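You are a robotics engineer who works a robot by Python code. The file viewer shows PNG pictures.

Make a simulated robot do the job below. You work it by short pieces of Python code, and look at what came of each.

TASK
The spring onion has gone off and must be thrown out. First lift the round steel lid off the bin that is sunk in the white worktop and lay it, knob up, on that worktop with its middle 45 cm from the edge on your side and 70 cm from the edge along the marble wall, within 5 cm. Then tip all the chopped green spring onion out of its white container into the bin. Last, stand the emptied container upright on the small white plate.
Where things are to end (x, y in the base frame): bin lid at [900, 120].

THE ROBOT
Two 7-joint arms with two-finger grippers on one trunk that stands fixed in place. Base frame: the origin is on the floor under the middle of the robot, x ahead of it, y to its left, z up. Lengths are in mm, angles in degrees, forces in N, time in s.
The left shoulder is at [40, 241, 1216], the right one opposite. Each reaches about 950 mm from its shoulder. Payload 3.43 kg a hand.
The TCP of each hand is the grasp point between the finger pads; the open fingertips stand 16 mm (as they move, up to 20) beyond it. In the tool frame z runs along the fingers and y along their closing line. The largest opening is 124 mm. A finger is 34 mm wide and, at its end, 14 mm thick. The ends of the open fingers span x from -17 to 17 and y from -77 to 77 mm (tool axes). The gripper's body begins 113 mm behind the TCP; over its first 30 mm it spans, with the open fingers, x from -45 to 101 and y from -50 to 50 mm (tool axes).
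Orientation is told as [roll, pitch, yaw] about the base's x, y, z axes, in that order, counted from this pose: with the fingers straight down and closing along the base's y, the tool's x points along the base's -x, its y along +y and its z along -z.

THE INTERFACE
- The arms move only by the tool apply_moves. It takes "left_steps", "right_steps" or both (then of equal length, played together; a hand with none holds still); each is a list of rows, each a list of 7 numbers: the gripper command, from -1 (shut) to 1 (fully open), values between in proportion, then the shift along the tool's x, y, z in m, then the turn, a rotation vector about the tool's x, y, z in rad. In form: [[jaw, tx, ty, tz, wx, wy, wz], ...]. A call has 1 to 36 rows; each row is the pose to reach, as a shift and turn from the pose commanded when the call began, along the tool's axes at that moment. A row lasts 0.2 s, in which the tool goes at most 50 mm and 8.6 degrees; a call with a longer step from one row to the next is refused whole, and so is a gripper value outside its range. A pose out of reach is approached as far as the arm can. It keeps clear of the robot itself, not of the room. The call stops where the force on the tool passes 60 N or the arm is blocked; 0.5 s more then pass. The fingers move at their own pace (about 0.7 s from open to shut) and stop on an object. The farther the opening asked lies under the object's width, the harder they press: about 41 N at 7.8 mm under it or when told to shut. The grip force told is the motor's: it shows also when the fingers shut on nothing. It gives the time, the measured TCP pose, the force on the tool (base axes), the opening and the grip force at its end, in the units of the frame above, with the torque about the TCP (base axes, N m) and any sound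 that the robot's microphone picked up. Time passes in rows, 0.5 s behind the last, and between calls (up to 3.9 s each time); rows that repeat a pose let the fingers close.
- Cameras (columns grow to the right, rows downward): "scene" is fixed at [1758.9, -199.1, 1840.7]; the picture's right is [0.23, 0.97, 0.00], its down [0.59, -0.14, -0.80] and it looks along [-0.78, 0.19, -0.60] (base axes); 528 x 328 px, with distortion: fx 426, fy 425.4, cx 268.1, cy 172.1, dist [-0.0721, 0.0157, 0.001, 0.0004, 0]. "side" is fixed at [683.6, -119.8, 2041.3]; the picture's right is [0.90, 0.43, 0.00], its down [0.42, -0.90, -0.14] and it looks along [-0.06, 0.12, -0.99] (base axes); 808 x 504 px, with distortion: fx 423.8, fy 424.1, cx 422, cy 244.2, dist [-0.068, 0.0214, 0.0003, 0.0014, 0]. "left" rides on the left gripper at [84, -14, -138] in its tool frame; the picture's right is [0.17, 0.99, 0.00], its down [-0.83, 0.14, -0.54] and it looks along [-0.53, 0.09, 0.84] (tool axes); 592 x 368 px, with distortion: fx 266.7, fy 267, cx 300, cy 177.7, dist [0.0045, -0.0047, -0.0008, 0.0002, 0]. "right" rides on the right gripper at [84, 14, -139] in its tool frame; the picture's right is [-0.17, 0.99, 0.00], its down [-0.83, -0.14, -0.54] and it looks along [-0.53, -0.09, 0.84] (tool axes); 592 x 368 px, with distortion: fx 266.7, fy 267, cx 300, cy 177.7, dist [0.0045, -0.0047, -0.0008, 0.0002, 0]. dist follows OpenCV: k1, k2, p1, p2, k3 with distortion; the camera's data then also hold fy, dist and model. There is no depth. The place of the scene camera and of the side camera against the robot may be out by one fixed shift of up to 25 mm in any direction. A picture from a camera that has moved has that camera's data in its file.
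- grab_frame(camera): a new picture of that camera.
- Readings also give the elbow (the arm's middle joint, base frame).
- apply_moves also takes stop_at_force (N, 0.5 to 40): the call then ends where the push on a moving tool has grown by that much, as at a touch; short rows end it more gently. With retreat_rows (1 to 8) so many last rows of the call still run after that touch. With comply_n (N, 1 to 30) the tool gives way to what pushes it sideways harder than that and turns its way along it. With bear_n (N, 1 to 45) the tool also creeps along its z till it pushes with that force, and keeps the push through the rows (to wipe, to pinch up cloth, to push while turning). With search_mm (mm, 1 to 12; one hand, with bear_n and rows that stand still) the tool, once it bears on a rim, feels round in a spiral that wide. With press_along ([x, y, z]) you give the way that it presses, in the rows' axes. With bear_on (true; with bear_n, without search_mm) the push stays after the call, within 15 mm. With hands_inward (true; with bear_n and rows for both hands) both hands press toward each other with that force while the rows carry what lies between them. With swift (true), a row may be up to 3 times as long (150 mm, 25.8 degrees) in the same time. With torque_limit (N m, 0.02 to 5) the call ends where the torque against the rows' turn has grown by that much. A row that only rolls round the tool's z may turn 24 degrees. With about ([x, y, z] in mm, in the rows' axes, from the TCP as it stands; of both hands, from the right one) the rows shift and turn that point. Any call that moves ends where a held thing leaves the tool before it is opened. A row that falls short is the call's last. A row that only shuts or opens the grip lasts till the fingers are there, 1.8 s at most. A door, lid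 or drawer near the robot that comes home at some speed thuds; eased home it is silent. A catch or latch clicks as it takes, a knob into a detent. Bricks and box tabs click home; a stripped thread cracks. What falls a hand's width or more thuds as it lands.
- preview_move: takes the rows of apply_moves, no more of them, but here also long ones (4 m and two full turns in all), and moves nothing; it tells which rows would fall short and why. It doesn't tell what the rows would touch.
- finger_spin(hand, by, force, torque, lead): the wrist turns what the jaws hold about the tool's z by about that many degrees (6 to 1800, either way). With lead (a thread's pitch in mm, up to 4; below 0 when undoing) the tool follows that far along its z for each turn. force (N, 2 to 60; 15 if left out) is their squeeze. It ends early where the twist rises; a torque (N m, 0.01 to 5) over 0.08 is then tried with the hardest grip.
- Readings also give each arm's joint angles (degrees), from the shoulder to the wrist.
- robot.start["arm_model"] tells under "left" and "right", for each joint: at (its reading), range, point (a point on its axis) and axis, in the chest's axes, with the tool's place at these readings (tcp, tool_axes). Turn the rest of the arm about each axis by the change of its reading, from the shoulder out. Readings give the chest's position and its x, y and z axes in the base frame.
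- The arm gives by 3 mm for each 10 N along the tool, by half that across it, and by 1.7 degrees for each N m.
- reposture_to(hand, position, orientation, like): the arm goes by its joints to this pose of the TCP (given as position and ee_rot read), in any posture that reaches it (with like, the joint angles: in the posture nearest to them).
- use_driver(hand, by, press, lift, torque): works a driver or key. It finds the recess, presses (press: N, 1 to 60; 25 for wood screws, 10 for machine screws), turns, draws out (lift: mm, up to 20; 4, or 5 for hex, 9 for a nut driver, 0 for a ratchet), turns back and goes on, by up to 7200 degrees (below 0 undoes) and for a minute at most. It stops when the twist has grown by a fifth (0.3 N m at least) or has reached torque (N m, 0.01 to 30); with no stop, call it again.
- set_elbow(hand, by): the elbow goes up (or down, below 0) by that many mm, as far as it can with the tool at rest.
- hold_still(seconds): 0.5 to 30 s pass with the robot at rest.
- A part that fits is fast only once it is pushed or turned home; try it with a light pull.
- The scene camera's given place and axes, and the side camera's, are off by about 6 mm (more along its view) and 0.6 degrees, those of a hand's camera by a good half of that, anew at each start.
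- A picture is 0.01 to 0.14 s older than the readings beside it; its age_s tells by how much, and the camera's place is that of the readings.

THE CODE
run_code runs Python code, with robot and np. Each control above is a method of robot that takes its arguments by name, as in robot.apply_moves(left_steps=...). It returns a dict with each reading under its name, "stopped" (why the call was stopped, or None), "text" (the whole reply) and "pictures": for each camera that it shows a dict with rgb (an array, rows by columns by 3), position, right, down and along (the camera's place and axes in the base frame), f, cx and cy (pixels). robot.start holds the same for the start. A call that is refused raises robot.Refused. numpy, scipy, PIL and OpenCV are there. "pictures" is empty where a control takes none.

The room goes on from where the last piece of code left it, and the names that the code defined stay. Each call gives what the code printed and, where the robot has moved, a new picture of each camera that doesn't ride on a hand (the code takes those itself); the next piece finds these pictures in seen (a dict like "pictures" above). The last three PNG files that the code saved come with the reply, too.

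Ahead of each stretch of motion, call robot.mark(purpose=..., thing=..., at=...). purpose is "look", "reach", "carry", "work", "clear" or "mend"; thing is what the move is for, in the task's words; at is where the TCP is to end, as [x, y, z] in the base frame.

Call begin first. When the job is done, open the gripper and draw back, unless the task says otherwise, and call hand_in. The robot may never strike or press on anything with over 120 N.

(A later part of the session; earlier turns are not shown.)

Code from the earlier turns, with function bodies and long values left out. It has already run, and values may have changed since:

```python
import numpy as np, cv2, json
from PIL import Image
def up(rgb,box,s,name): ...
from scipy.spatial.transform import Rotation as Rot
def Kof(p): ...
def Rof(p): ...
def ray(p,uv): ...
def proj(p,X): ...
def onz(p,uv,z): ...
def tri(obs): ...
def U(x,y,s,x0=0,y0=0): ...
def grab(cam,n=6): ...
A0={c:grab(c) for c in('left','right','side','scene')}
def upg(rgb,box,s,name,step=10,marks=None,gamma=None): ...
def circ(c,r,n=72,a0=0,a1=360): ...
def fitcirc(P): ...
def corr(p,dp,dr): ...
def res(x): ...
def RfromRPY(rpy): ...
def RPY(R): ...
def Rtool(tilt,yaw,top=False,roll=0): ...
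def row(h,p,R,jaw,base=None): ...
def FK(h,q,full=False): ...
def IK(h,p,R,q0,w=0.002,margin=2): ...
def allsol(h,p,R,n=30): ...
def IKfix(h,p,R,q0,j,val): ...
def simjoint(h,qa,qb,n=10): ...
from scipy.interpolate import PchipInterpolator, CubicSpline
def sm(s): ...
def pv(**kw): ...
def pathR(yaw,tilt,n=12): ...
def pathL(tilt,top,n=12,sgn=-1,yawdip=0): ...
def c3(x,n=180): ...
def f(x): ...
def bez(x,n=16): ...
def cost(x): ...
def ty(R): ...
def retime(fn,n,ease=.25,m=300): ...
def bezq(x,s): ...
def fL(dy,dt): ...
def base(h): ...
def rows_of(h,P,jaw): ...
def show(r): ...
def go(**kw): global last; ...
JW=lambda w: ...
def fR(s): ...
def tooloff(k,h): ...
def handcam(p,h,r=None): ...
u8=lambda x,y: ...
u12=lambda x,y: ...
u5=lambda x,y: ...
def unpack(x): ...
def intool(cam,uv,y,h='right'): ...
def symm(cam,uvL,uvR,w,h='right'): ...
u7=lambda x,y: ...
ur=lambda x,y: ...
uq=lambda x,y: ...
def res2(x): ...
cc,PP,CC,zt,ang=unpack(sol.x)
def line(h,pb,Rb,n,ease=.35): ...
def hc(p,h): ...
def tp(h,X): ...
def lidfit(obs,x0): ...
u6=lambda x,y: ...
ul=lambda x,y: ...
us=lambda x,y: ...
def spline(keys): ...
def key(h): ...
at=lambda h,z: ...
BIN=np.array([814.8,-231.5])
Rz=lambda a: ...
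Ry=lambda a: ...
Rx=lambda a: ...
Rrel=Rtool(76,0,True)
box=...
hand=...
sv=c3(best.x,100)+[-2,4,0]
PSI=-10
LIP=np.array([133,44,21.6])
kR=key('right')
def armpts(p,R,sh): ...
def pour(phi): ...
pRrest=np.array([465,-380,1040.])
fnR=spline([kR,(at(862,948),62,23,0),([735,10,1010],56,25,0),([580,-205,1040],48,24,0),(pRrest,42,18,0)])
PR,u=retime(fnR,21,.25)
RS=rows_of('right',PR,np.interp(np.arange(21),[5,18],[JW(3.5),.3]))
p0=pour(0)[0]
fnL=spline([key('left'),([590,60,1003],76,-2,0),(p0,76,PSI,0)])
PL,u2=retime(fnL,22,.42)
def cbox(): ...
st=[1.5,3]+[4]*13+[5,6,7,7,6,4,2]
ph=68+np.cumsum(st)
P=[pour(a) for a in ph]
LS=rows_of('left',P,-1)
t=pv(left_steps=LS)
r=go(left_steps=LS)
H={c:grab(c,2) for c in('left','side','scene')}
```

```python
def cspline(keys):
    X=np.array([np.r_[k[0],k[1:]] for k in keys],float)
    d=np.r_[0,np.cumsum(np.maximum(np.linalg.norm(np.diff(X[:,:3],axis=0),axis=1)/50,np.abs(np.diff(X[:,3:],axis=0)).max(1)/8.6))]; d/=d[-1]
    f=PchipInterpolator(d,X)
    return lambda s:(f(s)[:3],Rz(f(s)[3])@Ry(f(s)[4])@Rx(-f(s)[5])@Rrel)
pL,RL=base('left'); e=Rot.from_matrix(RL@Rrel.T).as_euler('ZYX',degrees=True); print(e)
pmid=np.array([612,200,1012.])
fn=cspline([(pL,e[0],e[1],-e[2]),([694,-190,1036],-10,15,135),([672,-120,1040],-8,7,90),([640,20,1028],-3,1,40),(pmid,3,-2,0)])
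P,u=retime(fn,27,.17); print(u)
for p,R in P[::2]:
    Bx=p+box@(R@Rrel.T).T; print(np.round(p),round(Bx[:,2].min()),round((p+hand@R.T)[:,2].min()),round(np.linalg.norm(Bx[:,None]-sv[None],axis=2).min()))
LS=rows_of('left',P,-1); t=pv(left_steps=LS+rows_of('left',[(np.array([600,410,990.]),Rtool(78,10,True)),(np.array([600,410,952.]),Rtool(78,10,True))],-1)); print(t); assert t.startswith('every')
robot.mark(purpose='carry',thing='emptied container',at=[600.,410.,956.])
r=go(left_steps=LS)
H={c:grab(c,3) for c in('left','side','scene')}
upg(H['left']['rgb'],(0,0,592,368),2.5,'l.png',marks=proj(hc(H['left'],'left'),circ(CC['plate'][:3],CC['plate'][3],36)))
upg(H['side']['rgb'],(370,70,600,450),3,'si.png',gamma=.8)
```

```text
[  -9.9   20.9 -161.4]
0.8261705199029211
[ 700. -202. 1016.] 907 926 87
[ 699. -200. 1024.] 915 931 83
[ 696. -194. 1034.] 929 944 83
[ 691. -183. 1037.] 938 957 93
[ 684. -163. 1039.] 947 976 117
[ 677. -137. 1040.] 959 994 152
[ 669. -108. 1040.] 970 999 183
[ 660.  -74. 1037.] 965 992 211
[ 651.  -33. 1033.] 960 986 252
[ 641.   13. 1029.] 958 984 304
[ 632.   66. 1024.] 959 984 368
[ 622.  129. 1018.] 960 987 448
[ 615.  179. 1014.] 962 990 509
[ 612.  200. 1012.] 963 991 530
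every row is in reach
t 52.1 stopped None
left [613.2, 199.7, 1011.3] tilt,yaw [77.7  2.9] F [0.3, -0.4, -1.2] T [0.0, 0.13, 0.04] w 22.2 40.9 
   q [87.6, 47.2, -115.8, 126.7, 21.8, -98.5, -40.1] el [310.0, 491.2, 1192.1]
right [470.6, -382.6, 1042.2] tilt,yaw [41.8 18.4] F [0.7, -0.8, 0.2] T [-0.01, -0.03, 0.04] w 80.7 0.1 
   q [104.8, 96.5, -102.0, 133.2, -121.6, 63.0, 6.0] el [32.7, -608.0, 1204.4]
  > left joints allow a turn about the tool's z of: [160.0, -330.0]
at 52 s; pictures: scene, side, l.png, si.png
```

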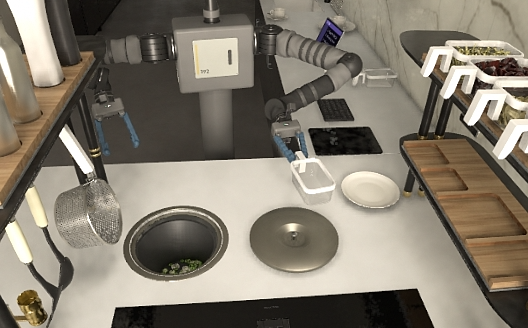

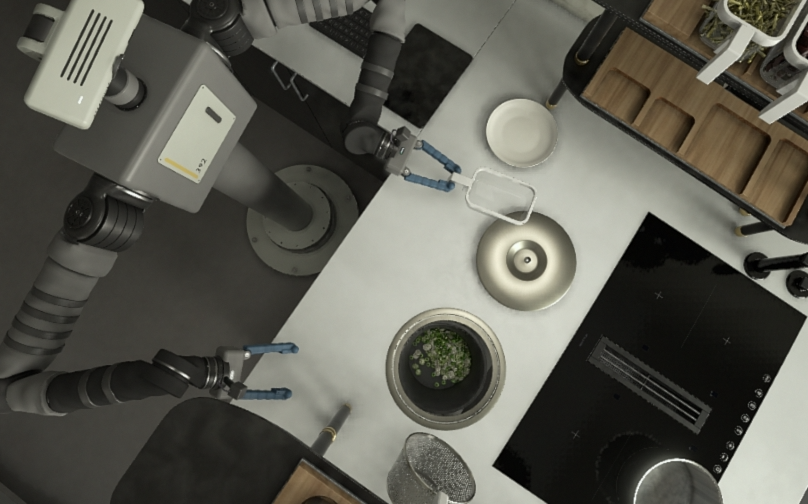

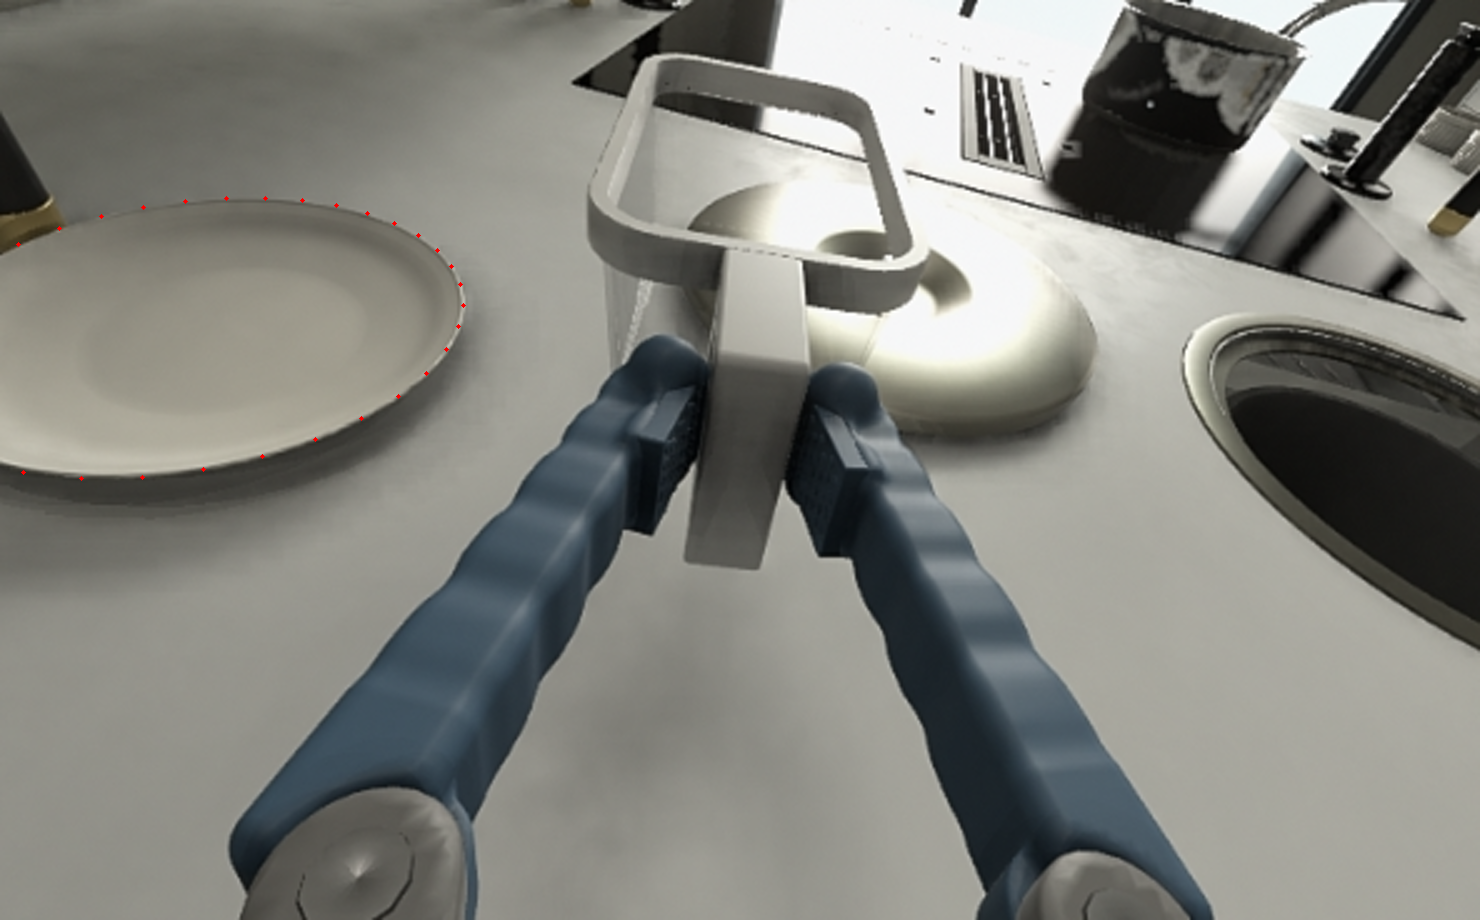

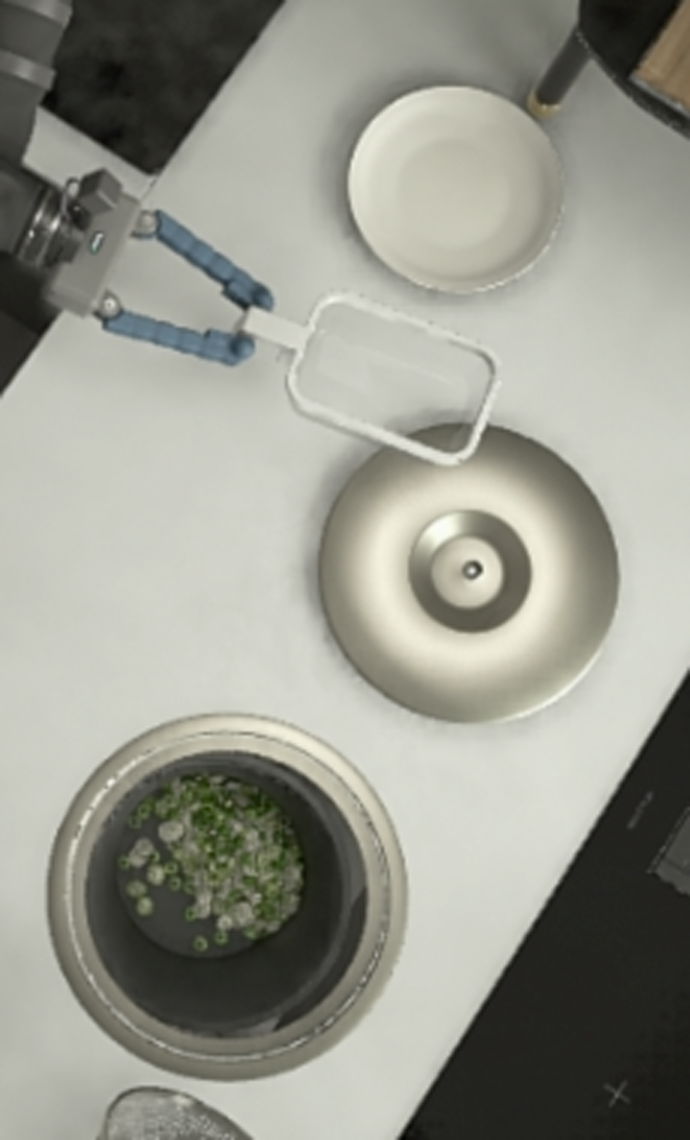

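```python
YP=7; RP=Rtool(78.3,YP,True)
pc=CC['plate'][:2]; pT=pc-(Rz(YP)@[133,3,0])[:2]; print(pT)
fn=spline([key('left'),([604,340,1002],78.2,6,0),(np.r_[pT+[0,-6],986],78.3,YP,0),(np.r_[pT,971],78.3,YP,0)])
P,u=retime(fn,14,.45); LS=rows_of('left',P,-1); t=pv(left_steps=LS); print(u,t); assert t.startswith('every')
r=go(left_steps=LS)
H={c:grab(c,3) for c in('left','side','scene')}
upg(H['left']['rgb'],(100,0,500,300),3.5,'l.png')
upg(H['side']['rgb'],(440,70,580,190),7,'si.png',gamma=1.2,marks=proj(cc['si'],np.r_[circ(np.r_[pc,990],3,8),circ(np.r_[pc,918],100,24)]))
upg(H['scene']['rgb'],(320,130,420,220),9,'sc.png',gamma=1.5)
```

```text
[599.5 412.1]
0.546041004213317 every row is in reach
t 55.2 stopped None
left [600.6, 410.8, 970.6] tilt,yaw [78.5  6.8] F [-0.3, -0.3, 0.1] T [-0.03, 0.15, 0.02] w 22.2 40.7 
   q [89.0, 74.4, -124.6, 120.5, -7.4, -67.2, -43.2] el [163.7, 589.0, 1195.2]
right [470.6, -382.6, 1042.2] tilt,yaw [41.8 18.4] F [0.1, -0.9, 0.5] T [0.04, -0.01, 0.0] w 80.7 0.1 
   q [104.7, 96.5, -102.0, 133.2, -121.6, 63.0, 6.0] el [32.7, -608.0, 1204.4]
  > left joints allow a turn about the tool's z of: [140.0, -230.0]
at 55 s; pictures: scene, side, l.png, si.png, sc.png
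```

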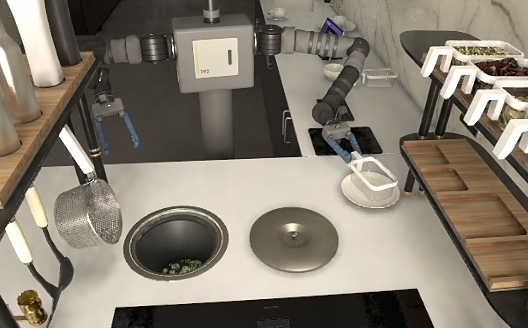

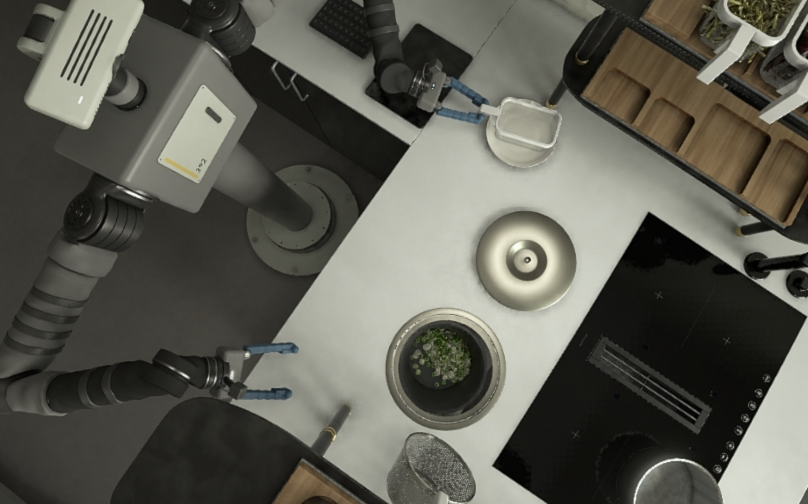

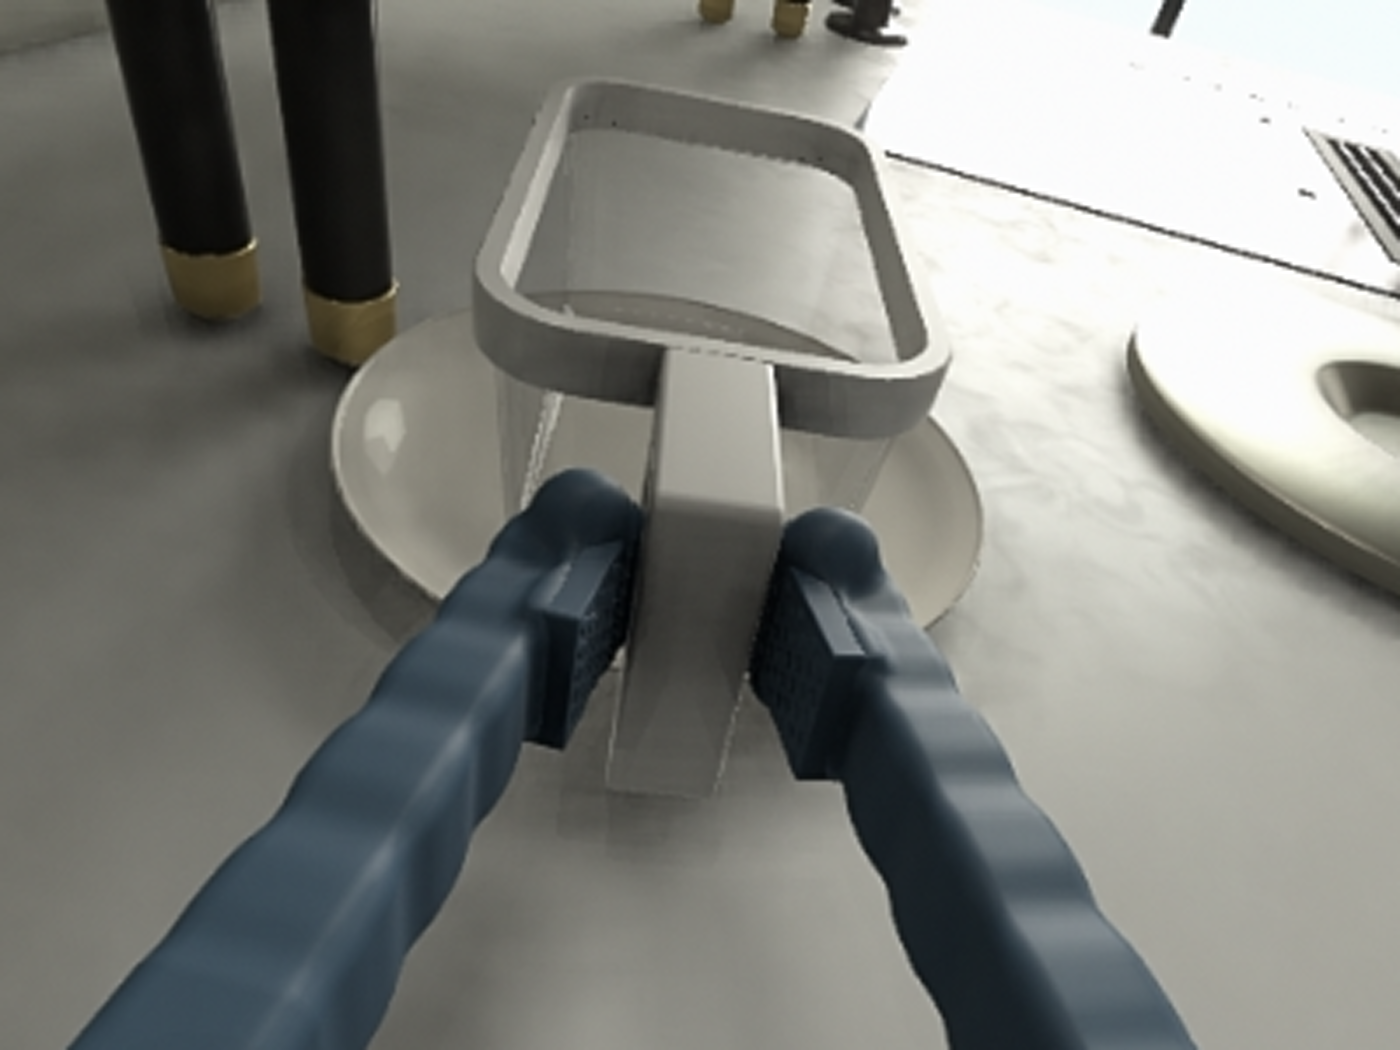

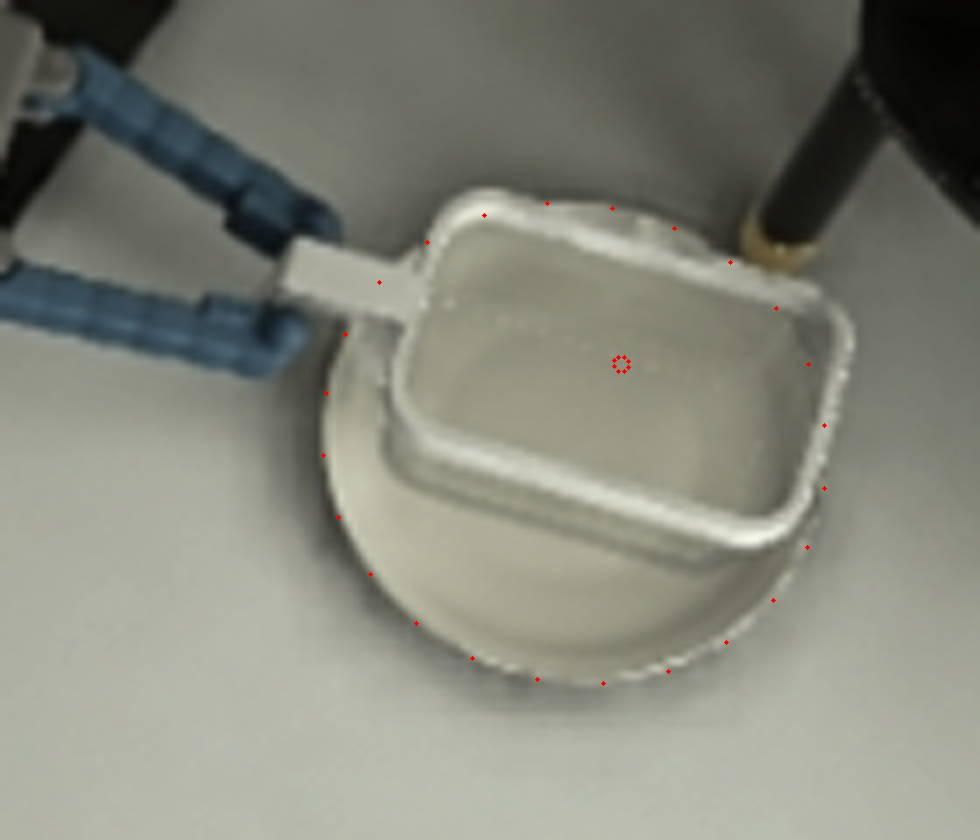

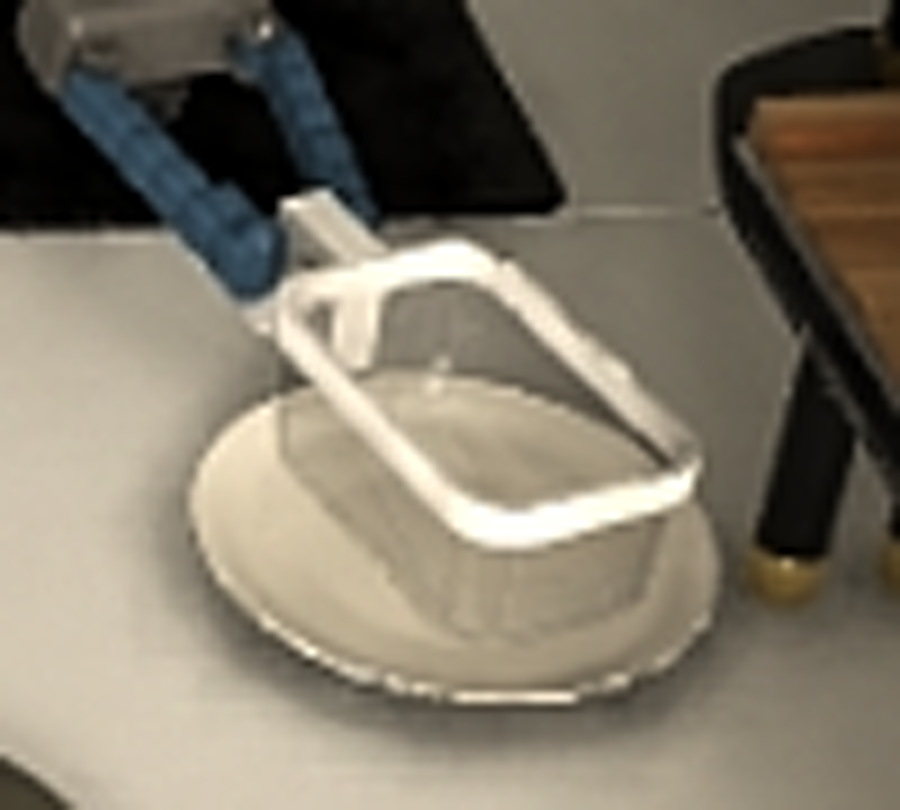

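```python
pL,RL=base('left')
P=[(pL+[-.5*i/7,.8*i/7,-2.6*i],RL) for i in range(1,8)]
r=go(left_steps=rows_of('left',P,-1),stop_at_force=2.5)
H={c:grab(c,3) for c in('left','scene')}
upg(H['left']['rgb'],(100,0,500,300),3.5,'l.png')
upg(H['scene']['rgb'],(320,130,420,220),9,'sc.png',gamma=1.5)
```

```text
t 56.7 stopped stopped in row 5 (left hand): the force on the tool changed by as much as was asked; the commanded pose now lies on the row's line, as far along as the tool got
left [600.7, 412.1, 964.3] tilt,yaw [78.4  7.1] F [0.4, -0.5, -0.3] T [-0.02, 0.07, 0.03] w 22.2 40.7 
   q [87.7, 73.8, -124.3, 119.8, -8.2, -67.6, -42.1] el [166.2, 585.8, 1191.7]
right [470.5, -382.6, 1042.2] tilt,yaw [41.8 18.4] F [0.5, -0.3, -0.2] T [0.01, -0.02, -0.02] w 80.7 0.1 
   q [104.7, 96.5, -102.0, 133.2, -121.6, 63.0, 6.0] el [32.7, -608.0, 1204.4]
  > left joints allow a turn about the tool's z of: [140.0, -230.0]
  > stopped in row 5 (left hand): the force on the tool changed by as much as was asked; the commanded pose now lies on the row's line, as far along as the tool got
at 57 s; pictures: scene, side, l.png, sc.png
```

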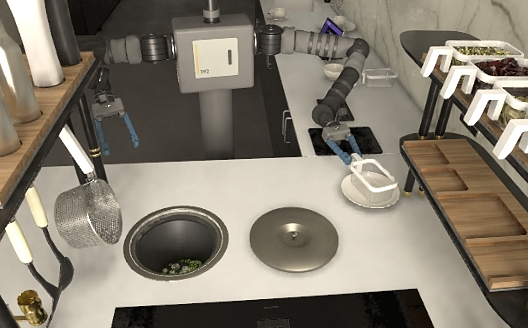

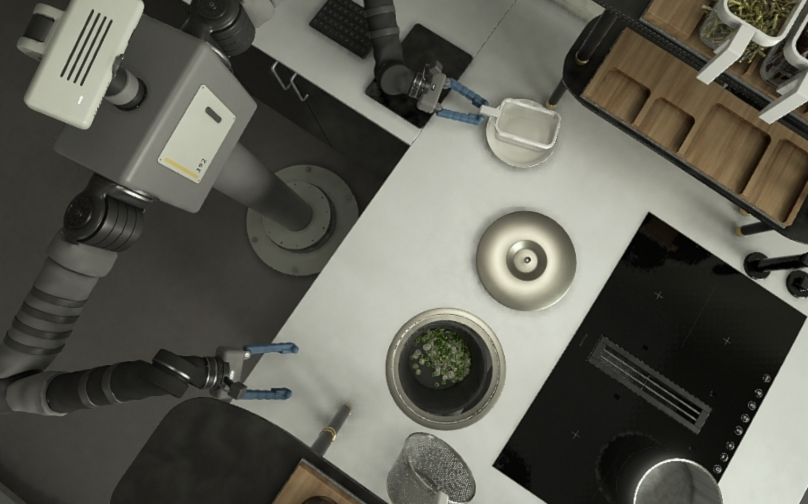

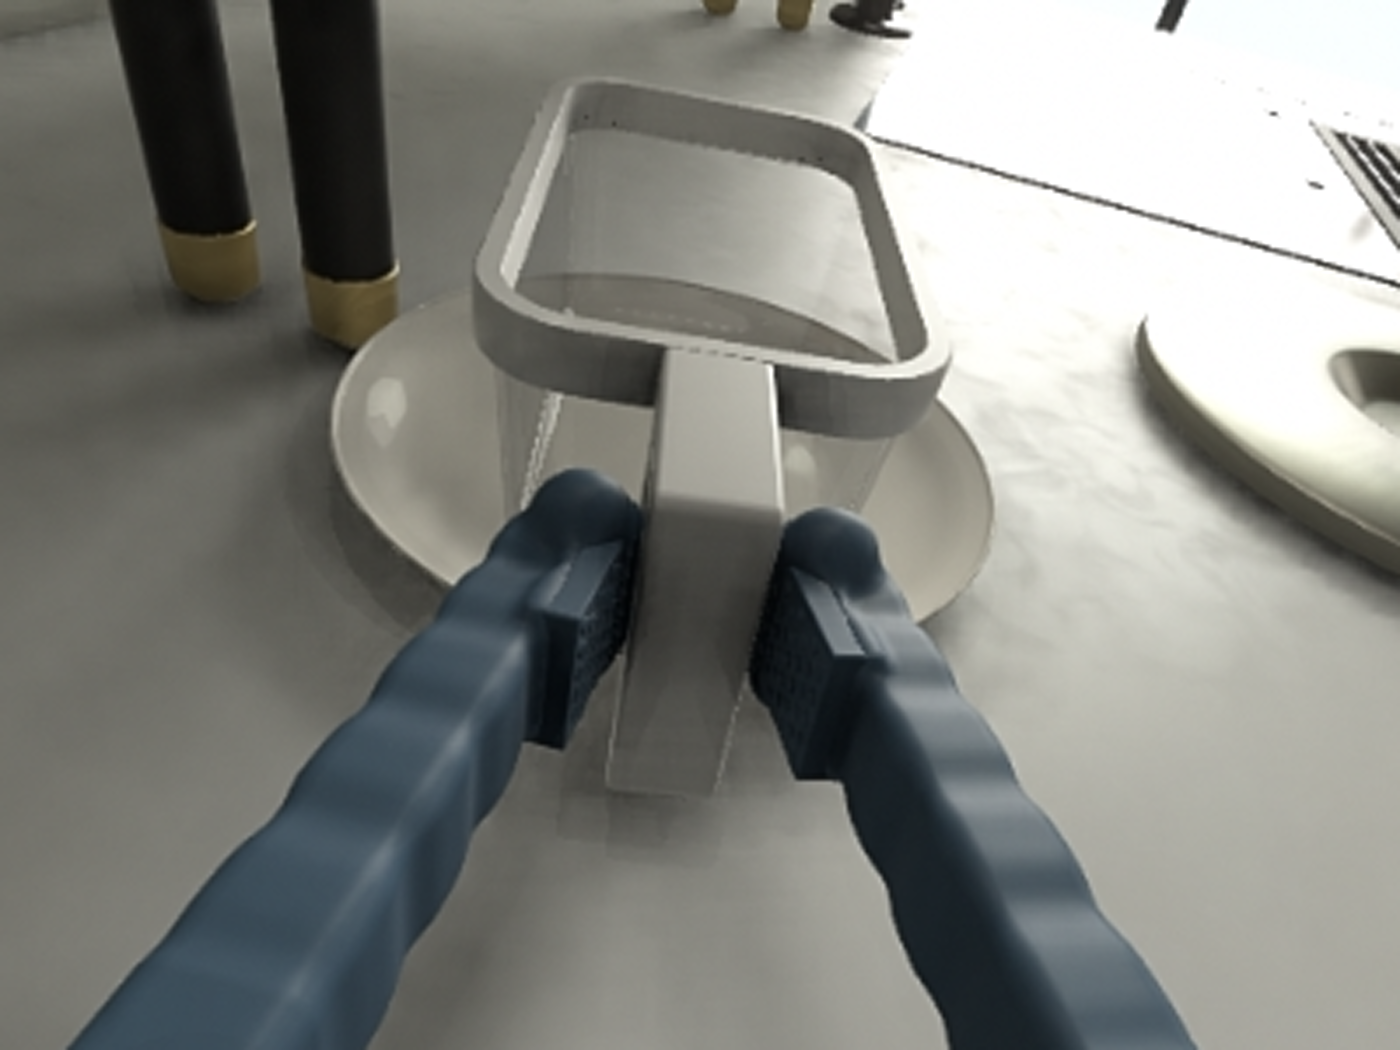

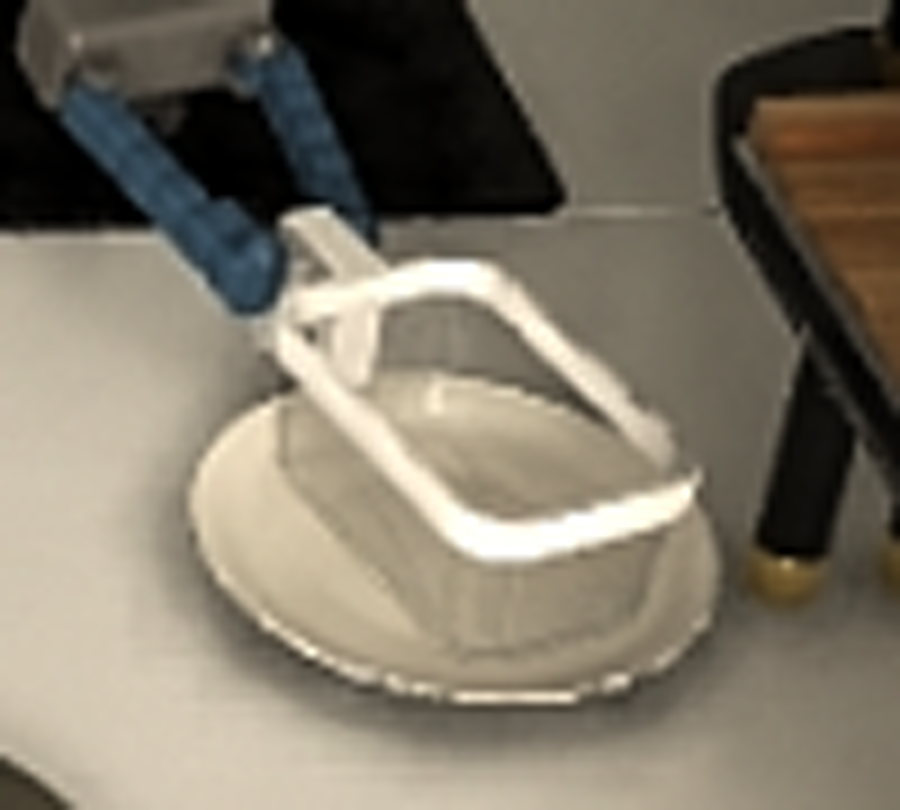

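```python
pL,RL=base('left'); k=key('left'); uu=Rz(k[2])[:,0]
p1=pL+[0,0,-1.8]; pend=np.array([535,402,1050.])
fn=spline([(p1,k[1],k[2],k[3]),(p1-uu*30+[0,0,14],77,k[2],0),(pend,72,k[2],0)])
P,u=retime(fn,9,.4)
P=[(p1,RL),(p1,RL)]+P; J=[-1,JW(56)]+list(np.linspace(JW(58),JW(90),9))
LS=rows_of('left',P,J); t=pv(left_steps=LS); print(u,t); assert t.startswith('every')
robot.mark(purpose='clear',thing='emptied container',at=[float(v) for v in pend])
r=go(left_steps=LS)
H={c:grab(c,4) for c in('left','side','scene','right')}
upg(H['left']['rgb'],(0,0,592,368),2.5,'l.png',gamma=.8)
upg(H['side']['rgb'],(330,70,620,460),3,'si.png')
upg(H['scene']['rgb'],(100,130,420,300),5,'sc.png',gamma=1.2)
```

```text
0.38916961952990775 every row is in reach
t 59.7 stopped None
left [533.2, 403.2, 1049.6] tilt,yaw [72.1  6.9] F [-0.6, -0.4, 0.5] T [-0.01, 0.04, -0.01] w 89.3 0.0 
   q [97.6, 88.9, -116.9, 138.5, 16.5, -65.7, -68.7] el [76.7, 607.3, 1205.6]
right [470.5, -382.6, 1042.2] tilt,yaw [41.8 18.4] F [-0.1, -0.2, 0.1] T [0.01, 0.02, 0.02] w 80.7 0.0 
   q [104.7, 96.5, -102.0, 133.2, -121.5, 63.0, 6.0] el [32.7, -608.0, 1204.4]
  > left joints allow a turn about the tool's z of: [100.0, -240.0]
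at 60 s; pictures: scene, side, l.png, si.png, sc.png
```

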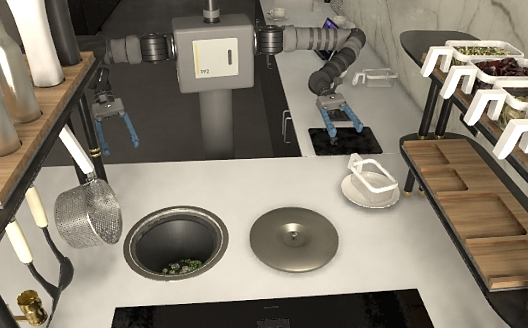

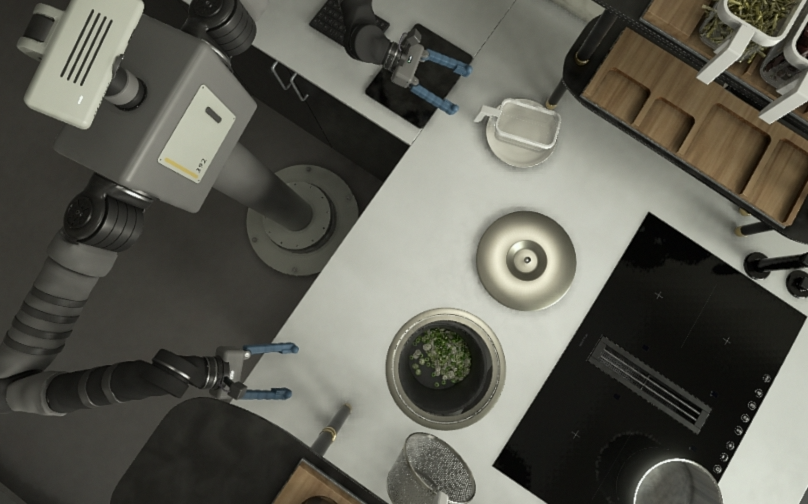

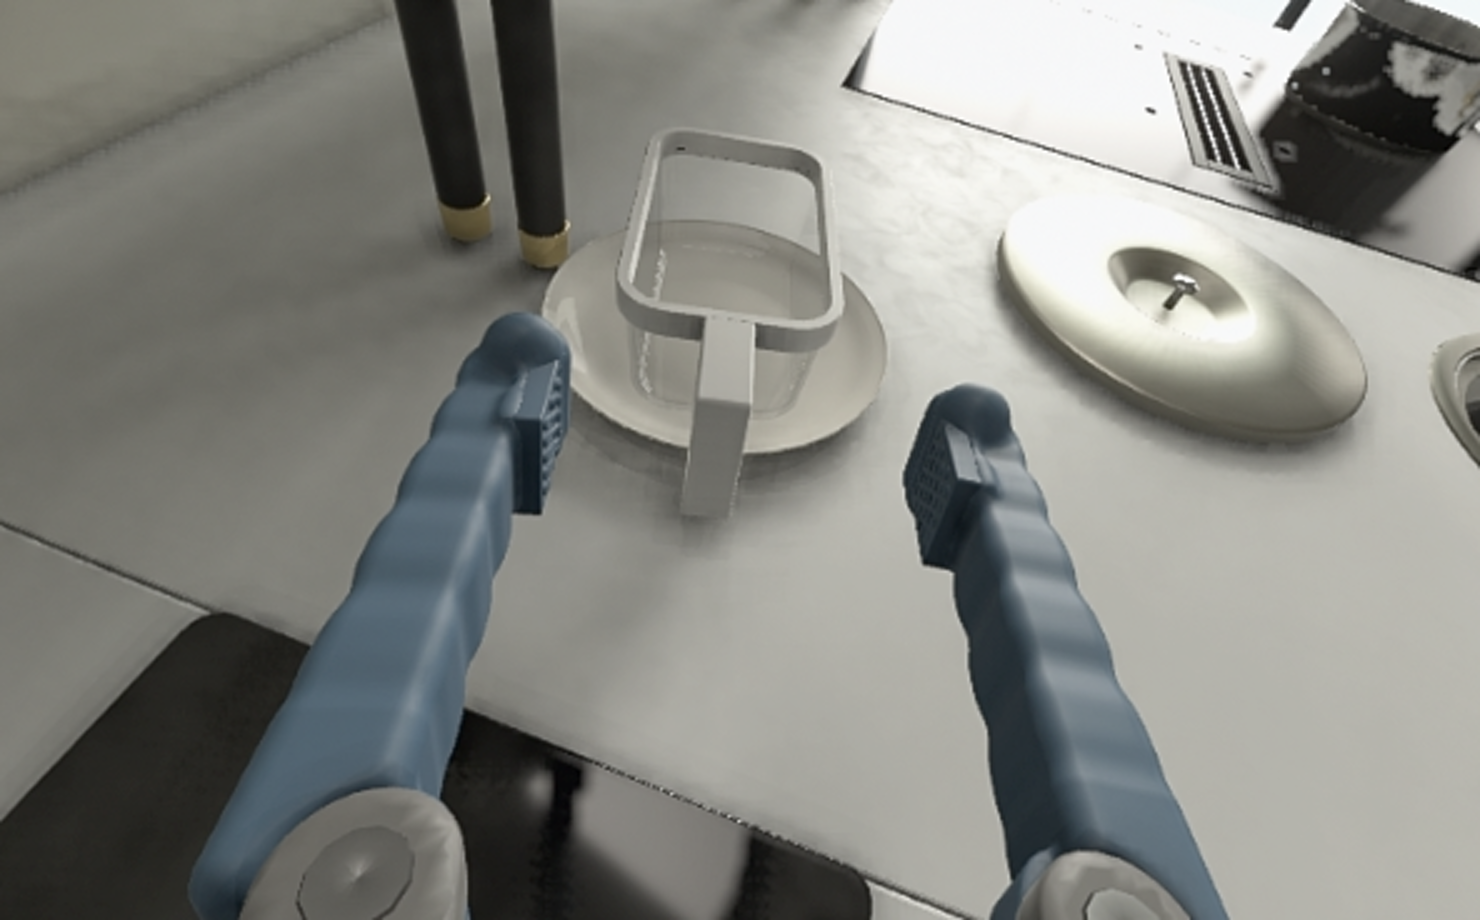

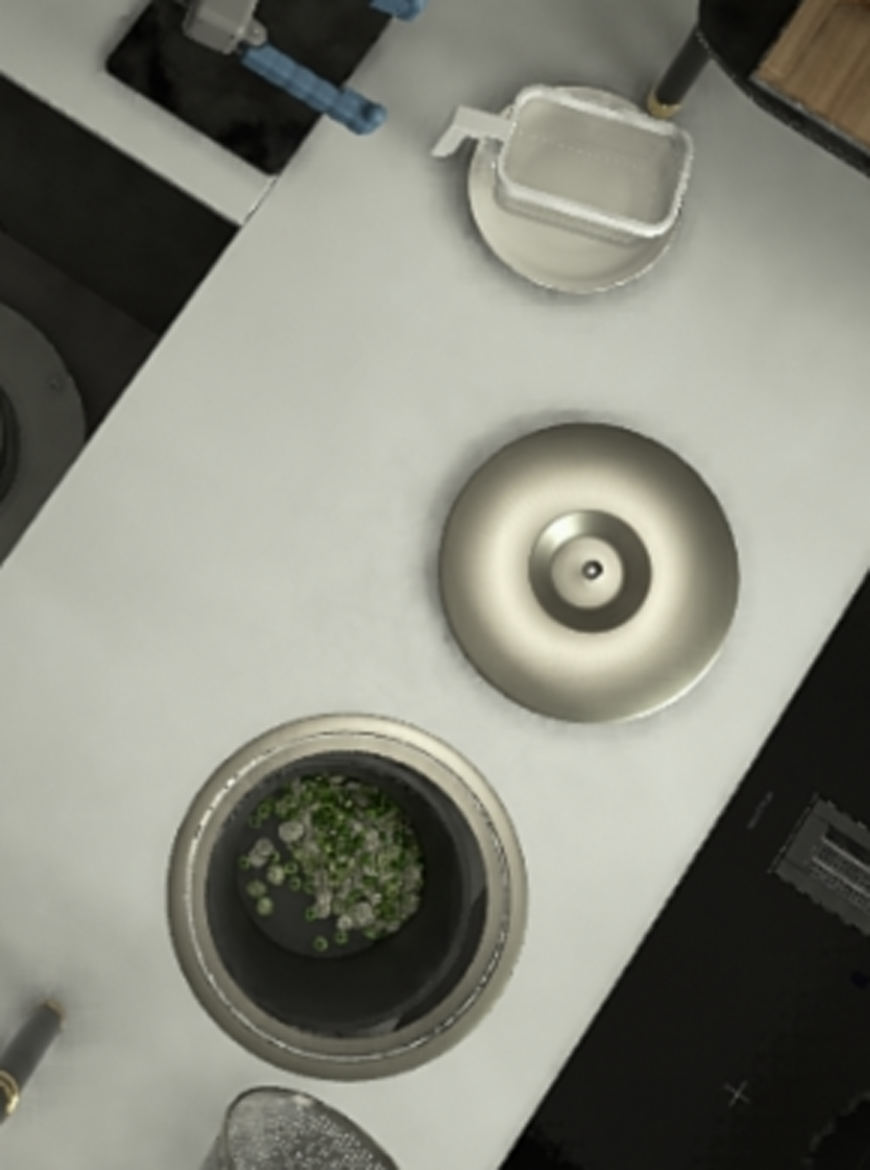

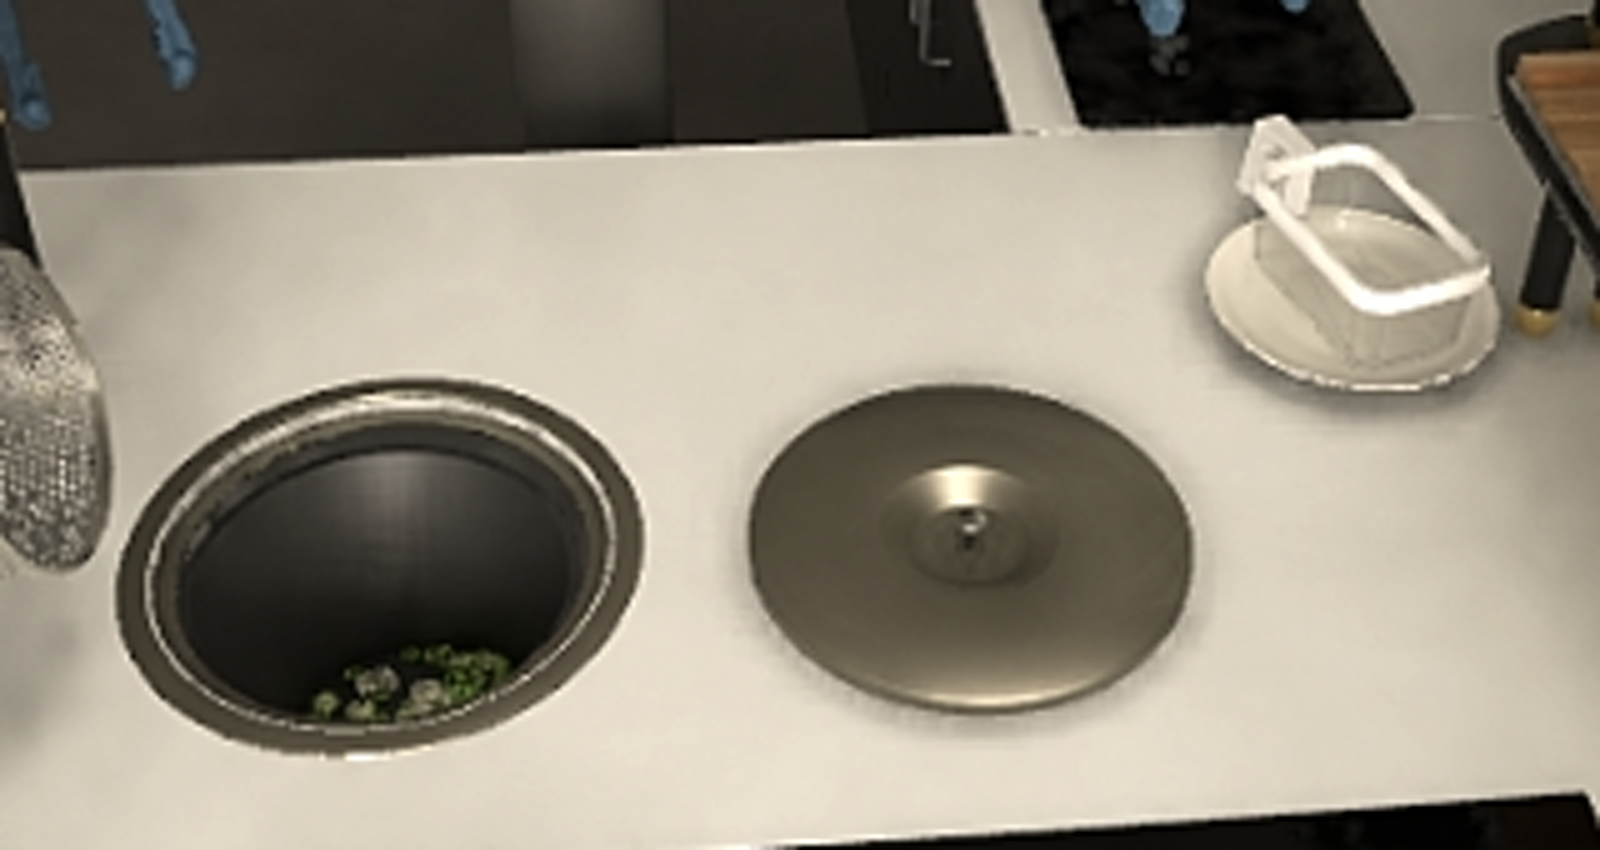

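```python
X,e=tri([(hc(H['left'],'left'),U(1186,285,2.5)),(cc['si'],U(592,570,3,330,70)),(cc['sc'],U(972,520,5,100,130))])
print('knob',X,e,'off target',np.linalg.norm(X[:2]-[900,120]))
for c in('side','scene'):
    a=A0[c]['rgb'].astype(float);b=H[c]['rgb'].astype(float); b*=np.median(a)/np.median(b)
    d=np.clip(np.abs(a-b).mean(2)*4,0,255).astype(np.uint8)
    Image.fromarray(cv2.resize(d,None,fx=1.6 if c=='side' else 2.4,fy=1.6 if c=='side' else 2.4)).save(c+'_diff.png')
```

```text
knob [886.  114.1 921.4] [0.7175388080568178, 0.5424622589669221, 0.7756381331034888] off target 15.1555436917299
at 60 s; pictures: side_diff.png, scene_diff.png
```

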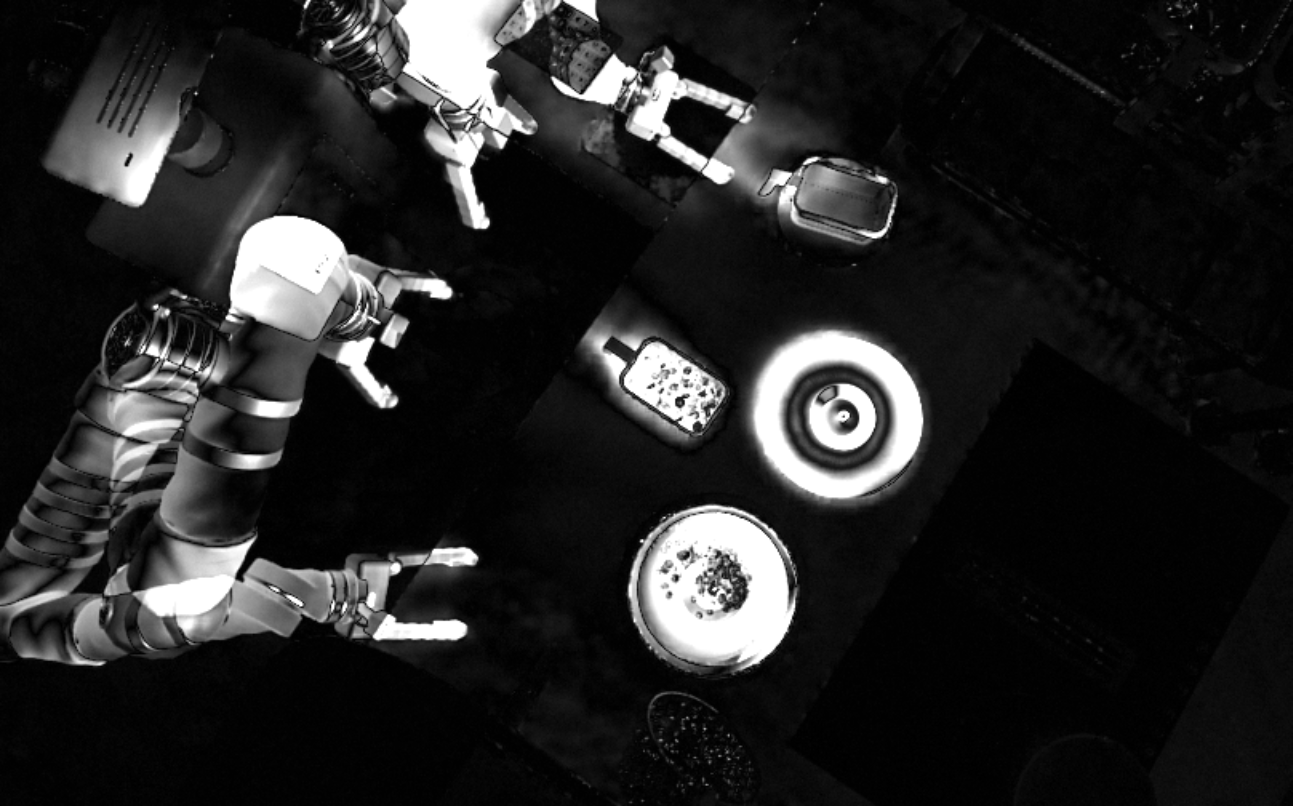

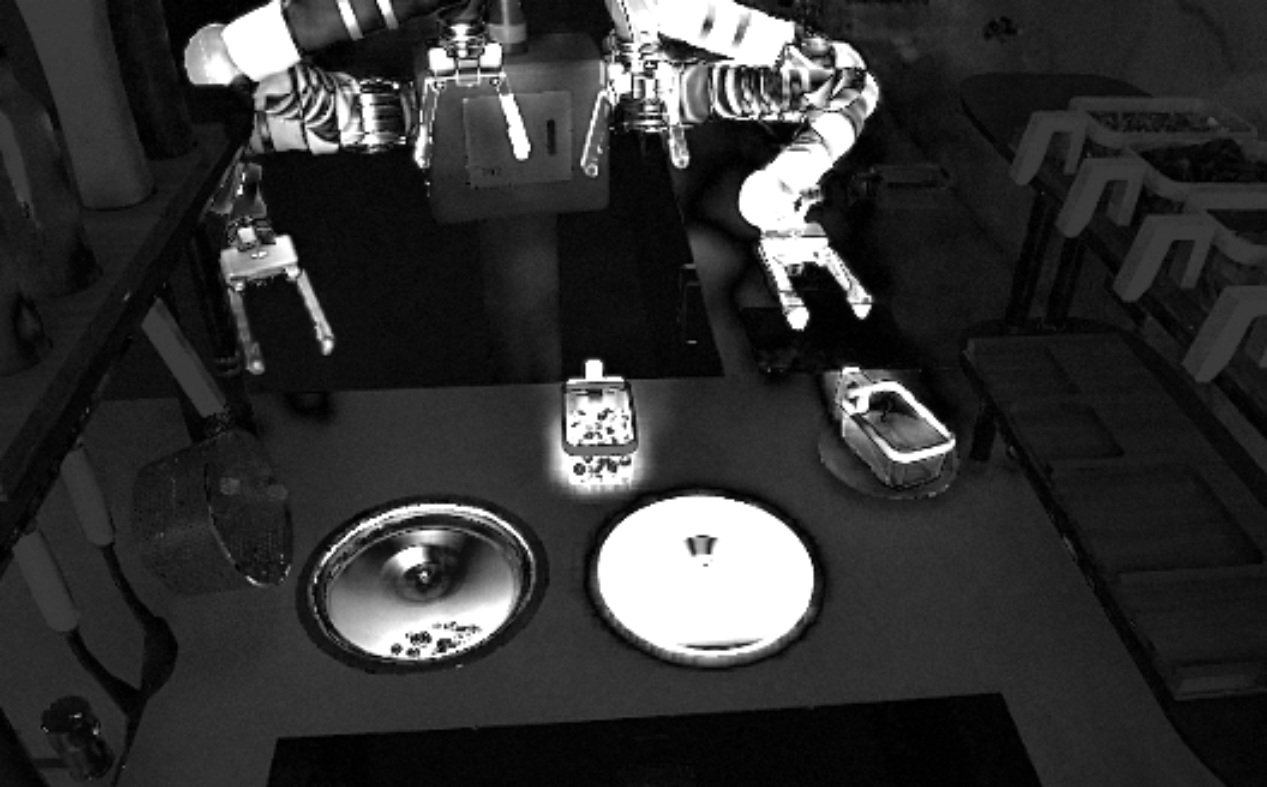

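Request:
hand_in()

```text
Handed in.
```

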